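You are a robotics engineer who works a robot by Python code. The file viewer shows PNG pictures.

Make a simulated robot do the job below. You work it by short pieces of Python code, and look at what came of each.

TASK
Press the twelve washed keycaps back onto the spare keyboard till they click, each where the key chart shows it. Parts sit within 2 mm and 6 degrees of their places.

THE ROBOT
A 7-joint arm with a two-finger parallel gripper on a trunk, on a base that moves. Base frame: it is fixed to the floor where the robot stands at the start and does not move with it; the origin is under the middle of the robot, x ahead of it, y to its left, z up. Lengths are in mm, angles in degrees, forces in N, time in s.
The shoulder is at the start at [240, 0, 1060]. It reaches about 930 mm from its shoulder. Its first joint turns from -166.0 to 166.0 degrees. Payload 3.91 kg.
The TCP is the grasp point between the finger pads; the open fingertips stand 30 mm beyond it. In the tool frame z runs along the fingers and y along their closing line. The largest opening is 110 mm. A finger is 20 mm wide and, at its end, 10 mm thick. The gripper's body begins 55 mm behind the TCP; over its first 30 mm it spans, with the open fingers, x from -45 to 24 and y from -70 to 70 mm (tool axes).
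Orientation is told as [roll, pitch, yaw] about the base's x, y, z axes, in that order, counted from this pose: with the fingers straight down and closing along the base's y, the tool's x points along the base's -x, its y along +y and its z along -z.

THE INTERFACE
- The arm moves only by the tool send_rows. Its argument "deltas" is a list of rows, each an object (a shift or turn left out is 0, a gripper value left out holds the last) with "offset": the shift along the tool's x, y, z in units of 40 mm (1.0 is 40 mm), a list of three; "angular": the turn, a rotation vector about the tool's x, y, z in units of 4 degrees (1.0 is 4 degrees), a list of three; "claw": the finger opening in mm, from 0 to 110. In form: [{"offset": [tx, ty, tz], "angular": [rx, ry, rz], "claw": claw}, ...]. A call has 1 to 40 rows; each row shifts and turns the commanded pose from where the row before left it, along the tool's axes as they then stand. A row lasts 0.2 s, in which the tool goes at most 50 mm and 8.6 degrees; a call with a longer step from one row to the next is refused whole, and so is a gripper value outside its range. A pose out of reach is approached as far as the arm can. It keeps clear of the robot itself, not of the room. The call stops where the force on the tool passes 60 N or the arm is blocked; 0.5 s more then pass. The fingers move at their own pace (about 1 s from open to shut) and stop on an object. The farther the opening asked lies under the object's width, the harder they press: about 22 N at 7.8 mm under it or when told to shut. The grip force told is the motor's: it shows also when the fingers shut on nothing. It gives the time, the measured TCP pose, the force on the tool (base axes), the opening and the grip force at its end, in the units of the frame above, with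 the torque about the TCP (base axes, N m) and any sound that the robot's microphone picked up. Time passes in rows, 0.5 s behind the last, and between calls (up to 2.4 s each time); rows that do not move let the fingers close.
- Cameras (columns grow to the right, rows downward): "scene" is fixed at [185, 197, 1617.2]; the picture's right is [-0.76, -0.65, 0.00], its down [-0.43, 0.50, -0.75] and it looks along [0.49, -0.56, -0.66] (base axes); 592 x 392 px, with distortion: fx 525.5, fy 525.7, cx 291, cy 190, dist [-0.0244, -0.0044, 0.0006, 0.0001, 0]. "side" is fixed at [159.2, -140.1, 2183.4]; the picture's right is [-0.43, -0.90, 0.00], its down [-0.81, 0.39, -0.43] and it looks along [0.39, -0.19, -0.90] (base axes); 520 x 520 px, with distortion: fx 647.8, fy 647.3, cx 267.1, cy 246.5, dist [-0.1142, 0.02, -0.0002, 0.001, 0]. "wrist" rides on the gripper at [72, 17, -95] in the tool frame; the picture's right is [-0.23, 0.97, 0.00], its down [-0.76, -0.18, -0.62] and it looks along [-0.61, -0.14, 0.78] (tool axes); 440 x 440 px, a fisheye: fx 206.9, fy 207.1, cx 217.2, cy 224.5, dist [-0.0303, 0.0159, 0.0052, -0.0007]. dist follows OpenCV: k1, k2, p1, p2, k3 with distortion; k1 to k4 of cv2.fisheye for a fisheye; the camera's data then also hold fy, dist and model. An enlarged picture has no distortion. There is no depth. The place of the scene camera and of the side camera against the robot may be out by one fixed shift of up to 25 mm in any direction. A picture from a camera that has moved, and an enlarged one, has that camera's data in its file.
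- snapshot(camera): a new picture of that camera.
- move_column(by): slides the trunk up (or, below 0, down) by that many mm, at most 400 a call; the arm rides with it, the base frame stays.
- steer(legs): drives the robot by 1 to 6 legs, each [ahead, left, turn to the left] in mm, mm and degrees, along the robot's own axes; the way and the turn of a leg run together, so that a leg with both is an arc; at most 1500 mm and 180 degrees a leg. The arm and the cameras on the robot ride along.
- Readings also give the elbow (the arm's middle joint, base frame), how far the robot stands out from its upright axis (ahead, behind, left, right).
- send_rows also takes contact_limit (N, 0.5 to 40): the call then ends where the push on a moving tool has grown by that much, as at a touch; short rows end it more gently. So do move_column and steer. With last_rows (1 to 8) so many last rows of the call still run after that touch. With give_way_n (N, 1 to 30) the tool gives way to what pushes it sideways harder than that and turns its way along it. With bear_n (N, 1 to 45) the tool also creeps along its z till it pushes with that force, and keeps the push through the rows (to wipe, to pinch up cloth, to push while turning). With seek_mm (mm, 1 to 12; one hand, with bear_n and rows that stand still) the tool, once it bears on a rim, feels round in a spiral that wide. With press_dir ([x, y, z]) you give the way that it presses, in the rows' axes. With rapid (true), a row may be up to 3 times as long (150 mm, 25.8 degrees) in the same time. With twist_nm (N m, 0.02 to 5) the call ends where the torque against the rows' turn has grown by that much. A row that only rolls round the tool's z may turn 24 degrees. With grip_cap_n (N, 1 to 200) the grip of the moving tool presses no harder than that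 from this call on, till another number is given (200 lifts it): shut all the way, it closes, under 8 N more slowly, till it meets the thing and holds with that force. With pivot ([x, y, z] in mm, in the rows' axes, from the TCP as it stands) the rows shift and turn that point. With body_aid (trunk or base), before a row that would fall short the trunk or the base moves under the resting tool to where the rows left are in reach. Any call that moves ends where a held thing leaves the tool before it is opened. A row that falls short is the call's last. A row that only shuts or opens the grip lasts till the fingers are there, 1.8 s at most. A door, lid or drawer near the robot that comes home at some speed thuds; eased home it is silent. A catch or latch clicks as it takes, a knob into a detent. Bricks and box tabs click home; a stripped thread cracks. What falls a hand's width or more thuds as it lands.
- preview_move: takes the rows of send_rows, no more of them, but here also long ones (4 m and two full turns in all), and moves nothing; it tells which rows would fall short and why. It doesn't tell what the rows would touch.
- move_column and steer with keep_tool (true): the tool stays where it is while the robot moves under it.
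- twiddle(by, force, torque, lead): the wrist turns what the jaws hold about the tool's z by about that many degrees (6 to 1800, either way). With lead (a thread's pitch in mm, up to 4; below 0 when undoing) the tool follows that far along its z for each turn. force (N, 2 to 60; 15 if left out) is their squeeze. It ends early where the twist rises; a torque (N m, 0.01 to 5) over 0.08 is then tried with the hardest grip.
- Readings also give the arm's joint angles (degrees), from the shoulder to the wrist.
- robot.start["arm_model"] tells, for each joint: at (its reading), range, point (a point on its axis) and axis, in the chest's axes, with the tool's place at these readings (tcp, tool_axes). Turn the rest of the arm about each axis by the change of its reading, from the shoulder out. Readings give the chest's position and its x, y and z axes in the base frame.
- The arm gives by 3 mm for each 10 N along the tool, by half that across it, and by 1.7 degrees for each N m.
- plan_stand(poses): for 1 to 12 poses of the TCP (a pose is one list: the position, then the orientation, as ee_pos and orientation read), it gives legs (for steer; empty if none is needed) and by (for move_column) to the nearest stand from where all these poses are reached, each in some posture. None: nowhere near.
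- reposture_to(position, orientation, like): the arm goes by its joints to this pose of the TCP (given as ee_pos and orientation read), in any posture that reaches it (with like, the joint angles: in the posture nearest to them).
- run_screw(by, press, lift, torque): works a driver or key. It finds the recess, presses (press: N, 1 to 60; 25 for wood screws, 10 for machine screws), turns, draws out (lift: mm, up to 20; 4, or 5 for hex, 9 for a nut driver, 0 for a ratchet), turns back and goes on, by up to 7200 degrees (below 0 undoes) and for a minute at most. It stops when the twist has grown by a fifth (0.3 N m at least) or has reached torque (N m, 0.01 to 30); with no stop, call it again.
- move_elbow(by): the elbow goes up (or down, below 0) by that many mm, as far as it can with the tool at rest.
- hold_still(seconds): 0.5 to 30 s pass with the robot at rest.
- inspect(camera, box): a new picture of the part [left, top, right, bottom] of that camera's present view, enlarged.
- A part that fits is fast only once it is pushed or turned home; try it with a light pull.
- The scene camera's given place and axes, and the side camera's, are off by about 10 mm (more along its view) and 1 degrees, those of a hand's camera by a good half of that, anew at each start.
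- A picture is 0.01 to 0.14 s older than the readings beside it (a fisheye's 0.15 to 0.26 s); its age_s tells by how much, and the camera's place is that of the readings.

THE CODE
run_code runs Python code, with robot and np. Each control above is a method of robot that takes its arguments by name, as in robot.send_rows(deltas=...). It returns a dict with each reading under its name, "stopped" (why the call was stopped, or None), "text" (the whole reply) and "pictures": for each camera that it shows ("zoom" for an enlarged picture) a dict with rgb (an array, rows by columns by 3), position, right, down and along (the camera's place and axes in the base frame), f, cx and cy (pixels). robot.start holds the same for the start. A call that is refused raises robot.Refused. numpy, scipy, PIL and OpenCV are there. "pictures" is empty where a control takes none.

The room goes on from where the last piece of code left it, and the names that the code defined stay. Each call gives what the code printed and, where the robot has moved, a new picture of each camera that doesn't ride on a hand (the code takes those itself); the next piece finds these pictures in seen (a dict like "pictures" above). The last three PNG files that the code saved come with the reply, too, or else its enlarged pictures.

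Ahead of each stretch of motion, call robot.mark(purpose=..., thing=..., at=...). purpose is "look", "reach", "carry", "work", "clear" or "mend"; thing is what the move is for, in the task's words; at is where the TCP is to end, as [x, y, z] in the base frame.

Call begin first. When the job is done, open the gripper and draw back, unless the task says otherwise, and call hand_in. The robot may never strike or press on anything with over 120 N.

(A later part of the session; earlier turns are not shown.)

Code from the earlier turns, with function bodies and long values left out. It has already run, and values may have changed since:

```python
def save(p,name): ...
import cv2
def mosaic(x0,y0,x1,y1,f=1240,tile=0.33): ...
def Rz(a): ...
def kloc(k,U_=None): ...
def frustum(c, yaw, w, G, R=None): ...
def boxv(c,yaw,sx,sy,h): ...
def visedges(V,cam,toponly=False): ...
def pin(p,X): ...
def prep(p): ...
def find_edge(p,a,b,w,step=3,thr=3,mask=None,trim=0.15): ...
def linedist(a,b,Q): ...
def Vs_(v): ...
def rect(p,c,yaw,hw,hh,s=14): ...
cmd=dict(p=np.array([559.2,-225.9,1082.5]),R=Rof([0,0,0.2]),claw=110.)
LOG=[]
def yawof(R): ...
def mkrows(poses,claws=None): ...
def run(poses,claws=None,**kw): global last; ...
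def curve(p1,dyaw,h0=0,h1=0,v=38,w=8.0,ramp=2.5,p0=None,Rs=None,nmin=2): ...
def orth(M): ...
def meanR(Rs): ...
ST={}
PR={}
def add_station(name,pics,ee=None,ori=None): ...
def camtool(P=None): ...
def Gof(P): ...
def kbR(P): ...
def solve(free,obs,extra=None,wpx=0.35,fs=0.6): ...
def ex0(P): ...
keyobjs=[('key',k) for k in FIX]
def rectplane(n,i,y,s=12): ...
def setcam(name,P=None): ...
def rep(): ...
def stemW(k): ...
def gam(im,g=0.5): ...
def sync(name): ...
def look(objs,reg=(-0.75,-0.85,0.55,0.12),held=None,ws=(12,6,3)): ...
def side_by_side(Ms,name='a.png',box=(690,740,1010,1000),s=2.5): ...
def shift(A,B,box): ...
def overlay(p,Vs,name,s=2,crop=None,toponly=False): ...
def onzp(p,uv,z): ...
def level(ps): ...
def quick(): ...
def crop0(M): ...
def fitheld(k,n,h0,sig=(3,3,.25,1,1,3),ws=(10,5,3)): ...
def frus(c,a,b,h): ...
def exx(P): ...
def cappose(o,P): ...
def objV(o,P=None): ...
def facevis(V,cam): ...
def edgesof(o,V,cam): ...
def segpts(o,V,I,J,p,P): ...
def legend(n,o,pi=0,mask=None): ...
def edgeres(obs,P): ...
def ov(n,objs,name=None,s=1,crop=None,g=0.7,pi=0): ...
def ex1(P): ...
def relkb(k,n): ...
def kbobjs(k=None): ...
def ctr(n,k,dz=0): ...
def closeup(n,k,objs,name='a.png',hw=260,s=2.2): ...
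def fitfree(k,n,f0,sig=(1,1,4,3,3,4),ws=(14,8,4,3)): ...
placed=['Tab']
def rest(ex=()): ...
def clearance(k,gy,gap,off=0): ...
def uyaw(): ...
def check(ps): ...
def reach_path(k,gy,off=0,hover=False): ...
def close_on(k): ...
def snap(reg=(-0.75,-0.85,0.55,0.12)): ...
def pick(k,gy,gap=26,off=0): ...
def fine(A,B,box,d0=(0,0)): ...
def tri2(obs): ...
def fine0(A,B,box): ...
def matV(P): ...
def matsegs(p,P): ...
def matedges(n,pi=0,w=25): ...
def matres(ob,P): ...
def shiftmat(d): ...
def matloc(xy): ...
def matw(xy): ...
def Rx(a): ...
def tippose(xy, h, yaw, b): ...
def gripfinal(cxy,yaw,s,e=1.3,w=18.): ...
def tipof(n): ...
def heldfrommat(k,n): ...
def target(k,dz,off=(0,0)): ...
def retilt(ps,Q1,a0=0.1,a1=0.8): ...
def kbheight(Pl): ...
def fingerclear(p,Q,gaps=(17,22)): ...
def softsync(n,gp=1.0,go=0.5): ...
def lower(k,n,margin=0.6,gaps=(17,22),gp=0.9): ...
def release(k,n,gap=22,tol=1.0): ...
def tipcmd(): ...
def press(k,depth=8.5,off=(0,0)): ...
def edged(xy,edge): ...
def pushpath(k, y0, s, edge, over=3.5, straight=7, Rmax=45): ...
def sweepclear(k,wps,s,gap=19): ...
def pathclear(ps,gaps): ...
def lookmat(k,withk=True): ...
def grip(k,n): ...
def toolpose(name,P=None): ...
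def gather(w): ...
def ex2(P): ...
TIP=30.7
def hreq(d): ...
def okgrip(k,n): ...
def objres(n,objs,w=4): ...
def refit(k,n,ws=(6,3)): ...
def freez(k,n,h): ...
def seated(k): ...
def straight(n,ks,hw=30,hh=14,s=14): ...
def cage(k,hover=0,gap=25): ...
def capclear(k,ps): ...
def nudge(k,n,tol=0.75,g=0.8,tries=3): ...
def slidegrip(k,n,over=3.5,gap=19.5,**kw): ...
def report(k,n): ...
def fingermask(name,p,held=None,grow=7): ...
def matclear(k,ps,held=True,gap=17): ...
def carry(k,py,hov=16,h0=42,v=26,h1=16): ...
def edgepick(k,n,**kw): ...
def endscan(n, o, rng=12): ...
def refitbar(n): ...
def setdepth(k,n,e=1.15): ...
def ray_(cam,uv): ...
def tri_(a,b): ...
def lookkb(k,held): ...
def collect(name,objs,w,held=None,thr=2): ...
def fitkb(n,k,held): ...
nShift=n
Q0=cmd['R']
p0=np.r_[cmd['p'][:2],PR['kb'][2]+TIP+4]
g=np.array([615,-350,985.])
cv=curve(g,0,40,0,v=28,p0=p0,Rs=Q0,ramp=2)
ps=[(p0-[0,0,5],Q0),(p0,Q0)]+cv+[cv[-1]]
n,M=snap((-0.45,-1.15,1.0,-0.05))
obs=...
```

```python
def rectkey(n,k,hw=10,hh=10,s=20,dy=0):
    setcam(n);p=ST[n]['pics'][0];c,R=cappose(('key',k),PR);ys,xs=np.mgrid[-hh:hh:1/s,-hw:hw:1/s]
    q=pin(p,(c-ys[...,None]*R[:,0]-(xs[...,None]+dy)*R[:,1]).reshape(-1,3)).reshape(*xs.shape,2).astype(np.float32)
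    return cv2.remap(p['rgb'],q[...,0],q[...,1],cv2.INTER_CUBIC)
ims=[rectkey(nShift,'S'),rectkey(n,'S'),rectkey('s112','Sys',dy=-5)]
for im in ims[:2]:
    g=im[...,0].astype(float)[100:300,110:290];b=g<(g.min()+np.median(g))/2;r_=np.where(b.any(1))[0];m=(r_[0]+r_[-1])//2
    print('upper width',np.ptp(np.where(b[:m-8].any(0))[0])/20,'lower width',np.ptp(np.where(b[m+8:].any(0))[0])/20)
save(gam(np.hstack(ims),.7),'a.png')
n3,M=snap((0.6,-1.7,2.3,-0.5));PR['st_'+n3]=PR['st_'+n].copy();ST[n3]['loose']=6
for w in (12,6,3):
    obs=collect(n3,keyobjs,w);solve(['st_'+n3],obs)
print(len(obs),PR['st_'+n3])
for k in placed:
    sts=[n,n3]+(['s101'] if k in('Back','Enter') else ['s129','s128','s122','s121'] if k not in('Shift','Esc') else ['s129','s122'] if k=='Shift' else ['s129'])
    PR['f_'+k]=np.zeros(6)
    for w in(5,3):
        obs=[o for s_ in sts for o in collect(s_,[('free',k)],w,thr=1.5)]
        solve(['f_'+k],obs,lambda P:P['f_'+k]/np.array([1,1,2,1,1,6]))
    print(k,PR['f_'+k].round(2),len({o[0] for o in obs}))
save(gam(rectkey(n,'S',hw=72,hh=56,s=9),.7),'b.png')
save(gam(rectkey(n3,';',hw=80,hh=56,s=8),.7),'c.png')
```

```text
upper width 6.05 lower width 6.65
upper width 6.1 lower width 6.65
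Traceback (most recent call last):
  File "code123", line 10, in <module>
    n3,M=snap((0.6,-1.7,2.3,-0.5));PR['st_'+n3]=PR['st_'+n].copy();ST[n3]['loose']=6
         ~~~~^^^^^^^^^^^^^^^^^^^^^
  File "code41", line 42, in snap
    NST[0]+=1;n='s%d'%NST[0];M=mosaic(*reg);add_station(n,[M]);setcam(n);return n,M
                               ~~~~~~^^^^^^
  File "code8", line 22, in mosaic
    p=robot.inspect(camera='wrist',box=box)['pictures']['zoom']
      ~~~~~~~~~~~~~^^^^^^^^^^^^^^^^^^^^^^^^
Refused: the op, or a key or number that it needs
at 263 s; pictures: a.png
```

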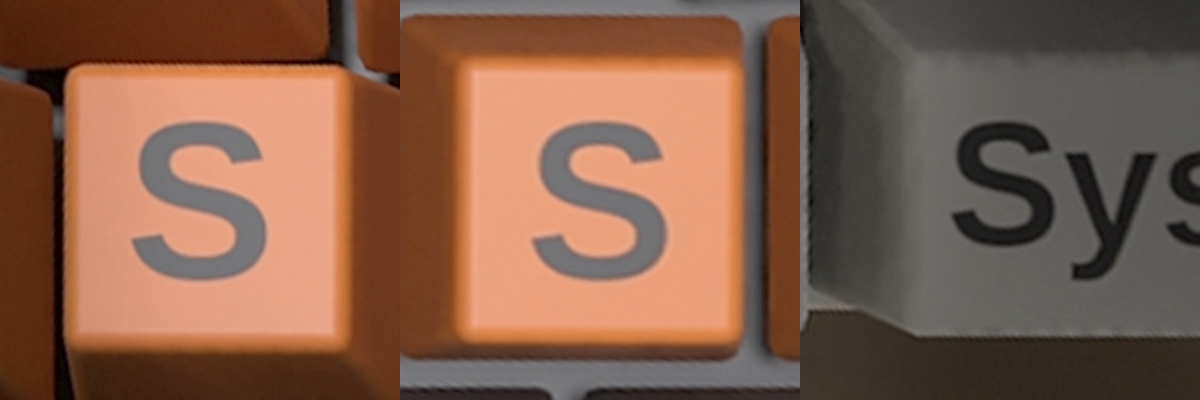

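```python
for k in placed:
    sts=['s101'] if k in('Back','Enter') else [n,'s129','s128','s122','s121'] if k not in('Shift','Esc') else [n,'s129','s122'] if k=='Shift' else [n,'s129']
    if k=='Back':sts+=['s100']
    PR['f_'+k]=np.zeros(6)
    for w in(5,3):
        obs=[o for s_ in sts for o in collect(s_,[('free',k)],w,thr=1.5)]
        solve(['f_'+k],obs,lambda P:P['f_'+k]/np.array([1,1,2,1,1,6]))
    print(k,PR['f_'+k].round(2),len({o[0] for o in obs}),sum(len(o[3]) for o in obs if o[3] is not None))
save(gam(rectkey(n,'S',hw=72,hh=56,s=8),.7),'a.png')
save(robot.inspect(camera='side',box=[330,200,394,264])['pictures']['zoom']['rgb'],'b.png')
save(np.hstack([robot.start['pictures']['side']['rgb'],seen['side']['rgb']]),'c.png')
```

```text
Tab [ 0.03  0.06 -0.12 -0.23  0.24 -1.14] 5 50
E [ 0.   -0.16 -0.13 -0.13  0.19  2.92] 5 105
W [-0.02  0.03 -0.11 -0.28  0.1   1.78] 5 97
Caps [ 0.03 -0.   -0.04  0.04 -0.05  0.84] 3 20
D [-0.02 -0.1  -0.11 -0.18 -0.07  0.2 ] 5 78
S [-0.03 -0.   -0.07 -0.2  -0.22 -0.32] 5 81
Space [-0.18  0.02  0.14  0.02  0.01  0.33] 1 37
Back [ 0.02  0.07 -0.22  0.16  0.17  0.69] 2 97
Enter [ 0.07  0.    0.08 -0.01 -0.    0.77] 1 5
A [ 0.02 -0.04 -0.06 -0.35 -0.13 -0.17] 5 73
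Shift [ 0.06 -0.1   0.03 -0.   -0.    0.07] 2 5
Esc [-0.07 -0.05 -0.02  0.    0.    0.  ] 1 0
at 263 s; pictures: a.png, b.png, c.png
```

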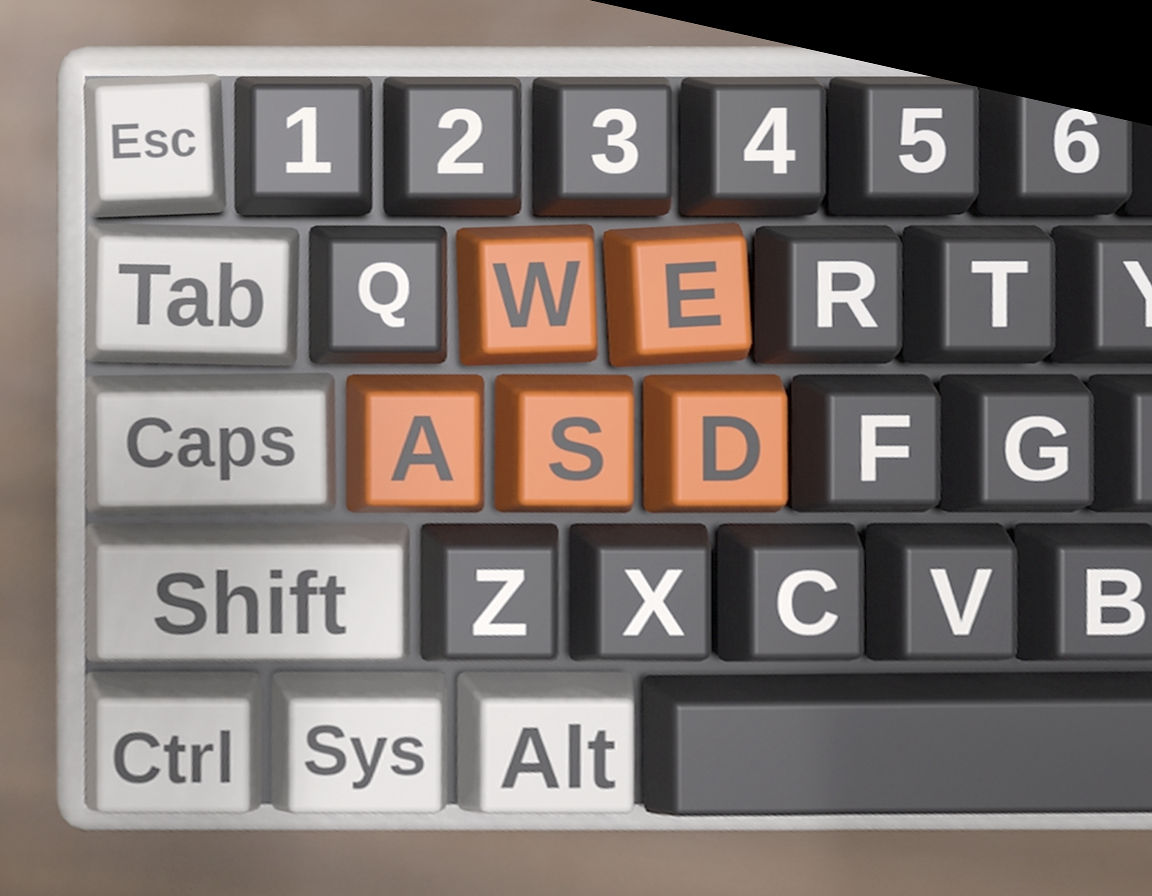

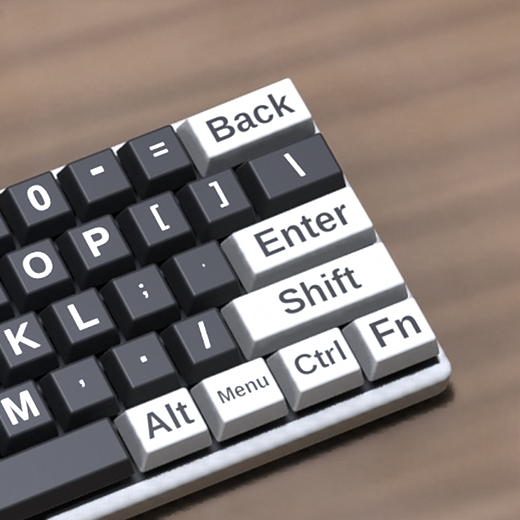

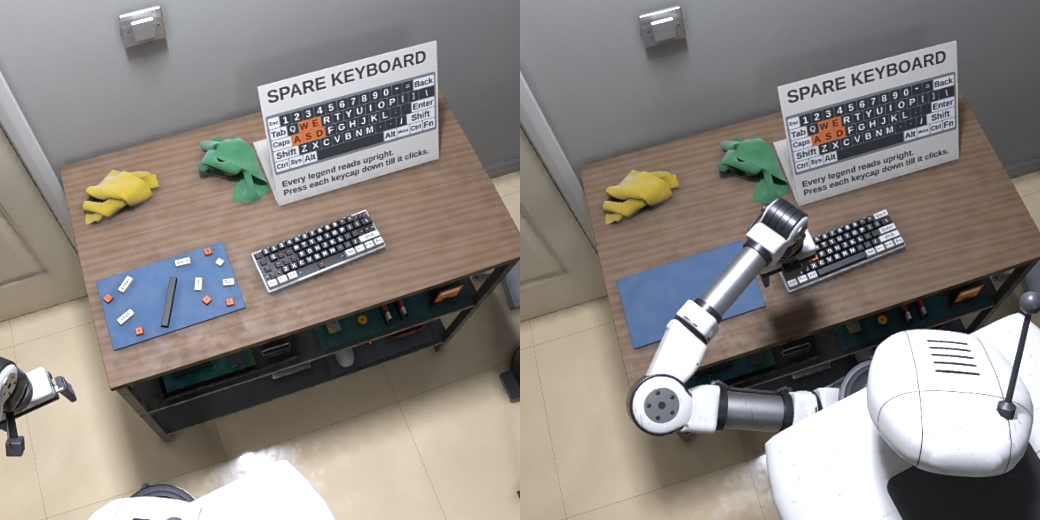

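Request:
hand_in()

```text
Handed in.
```

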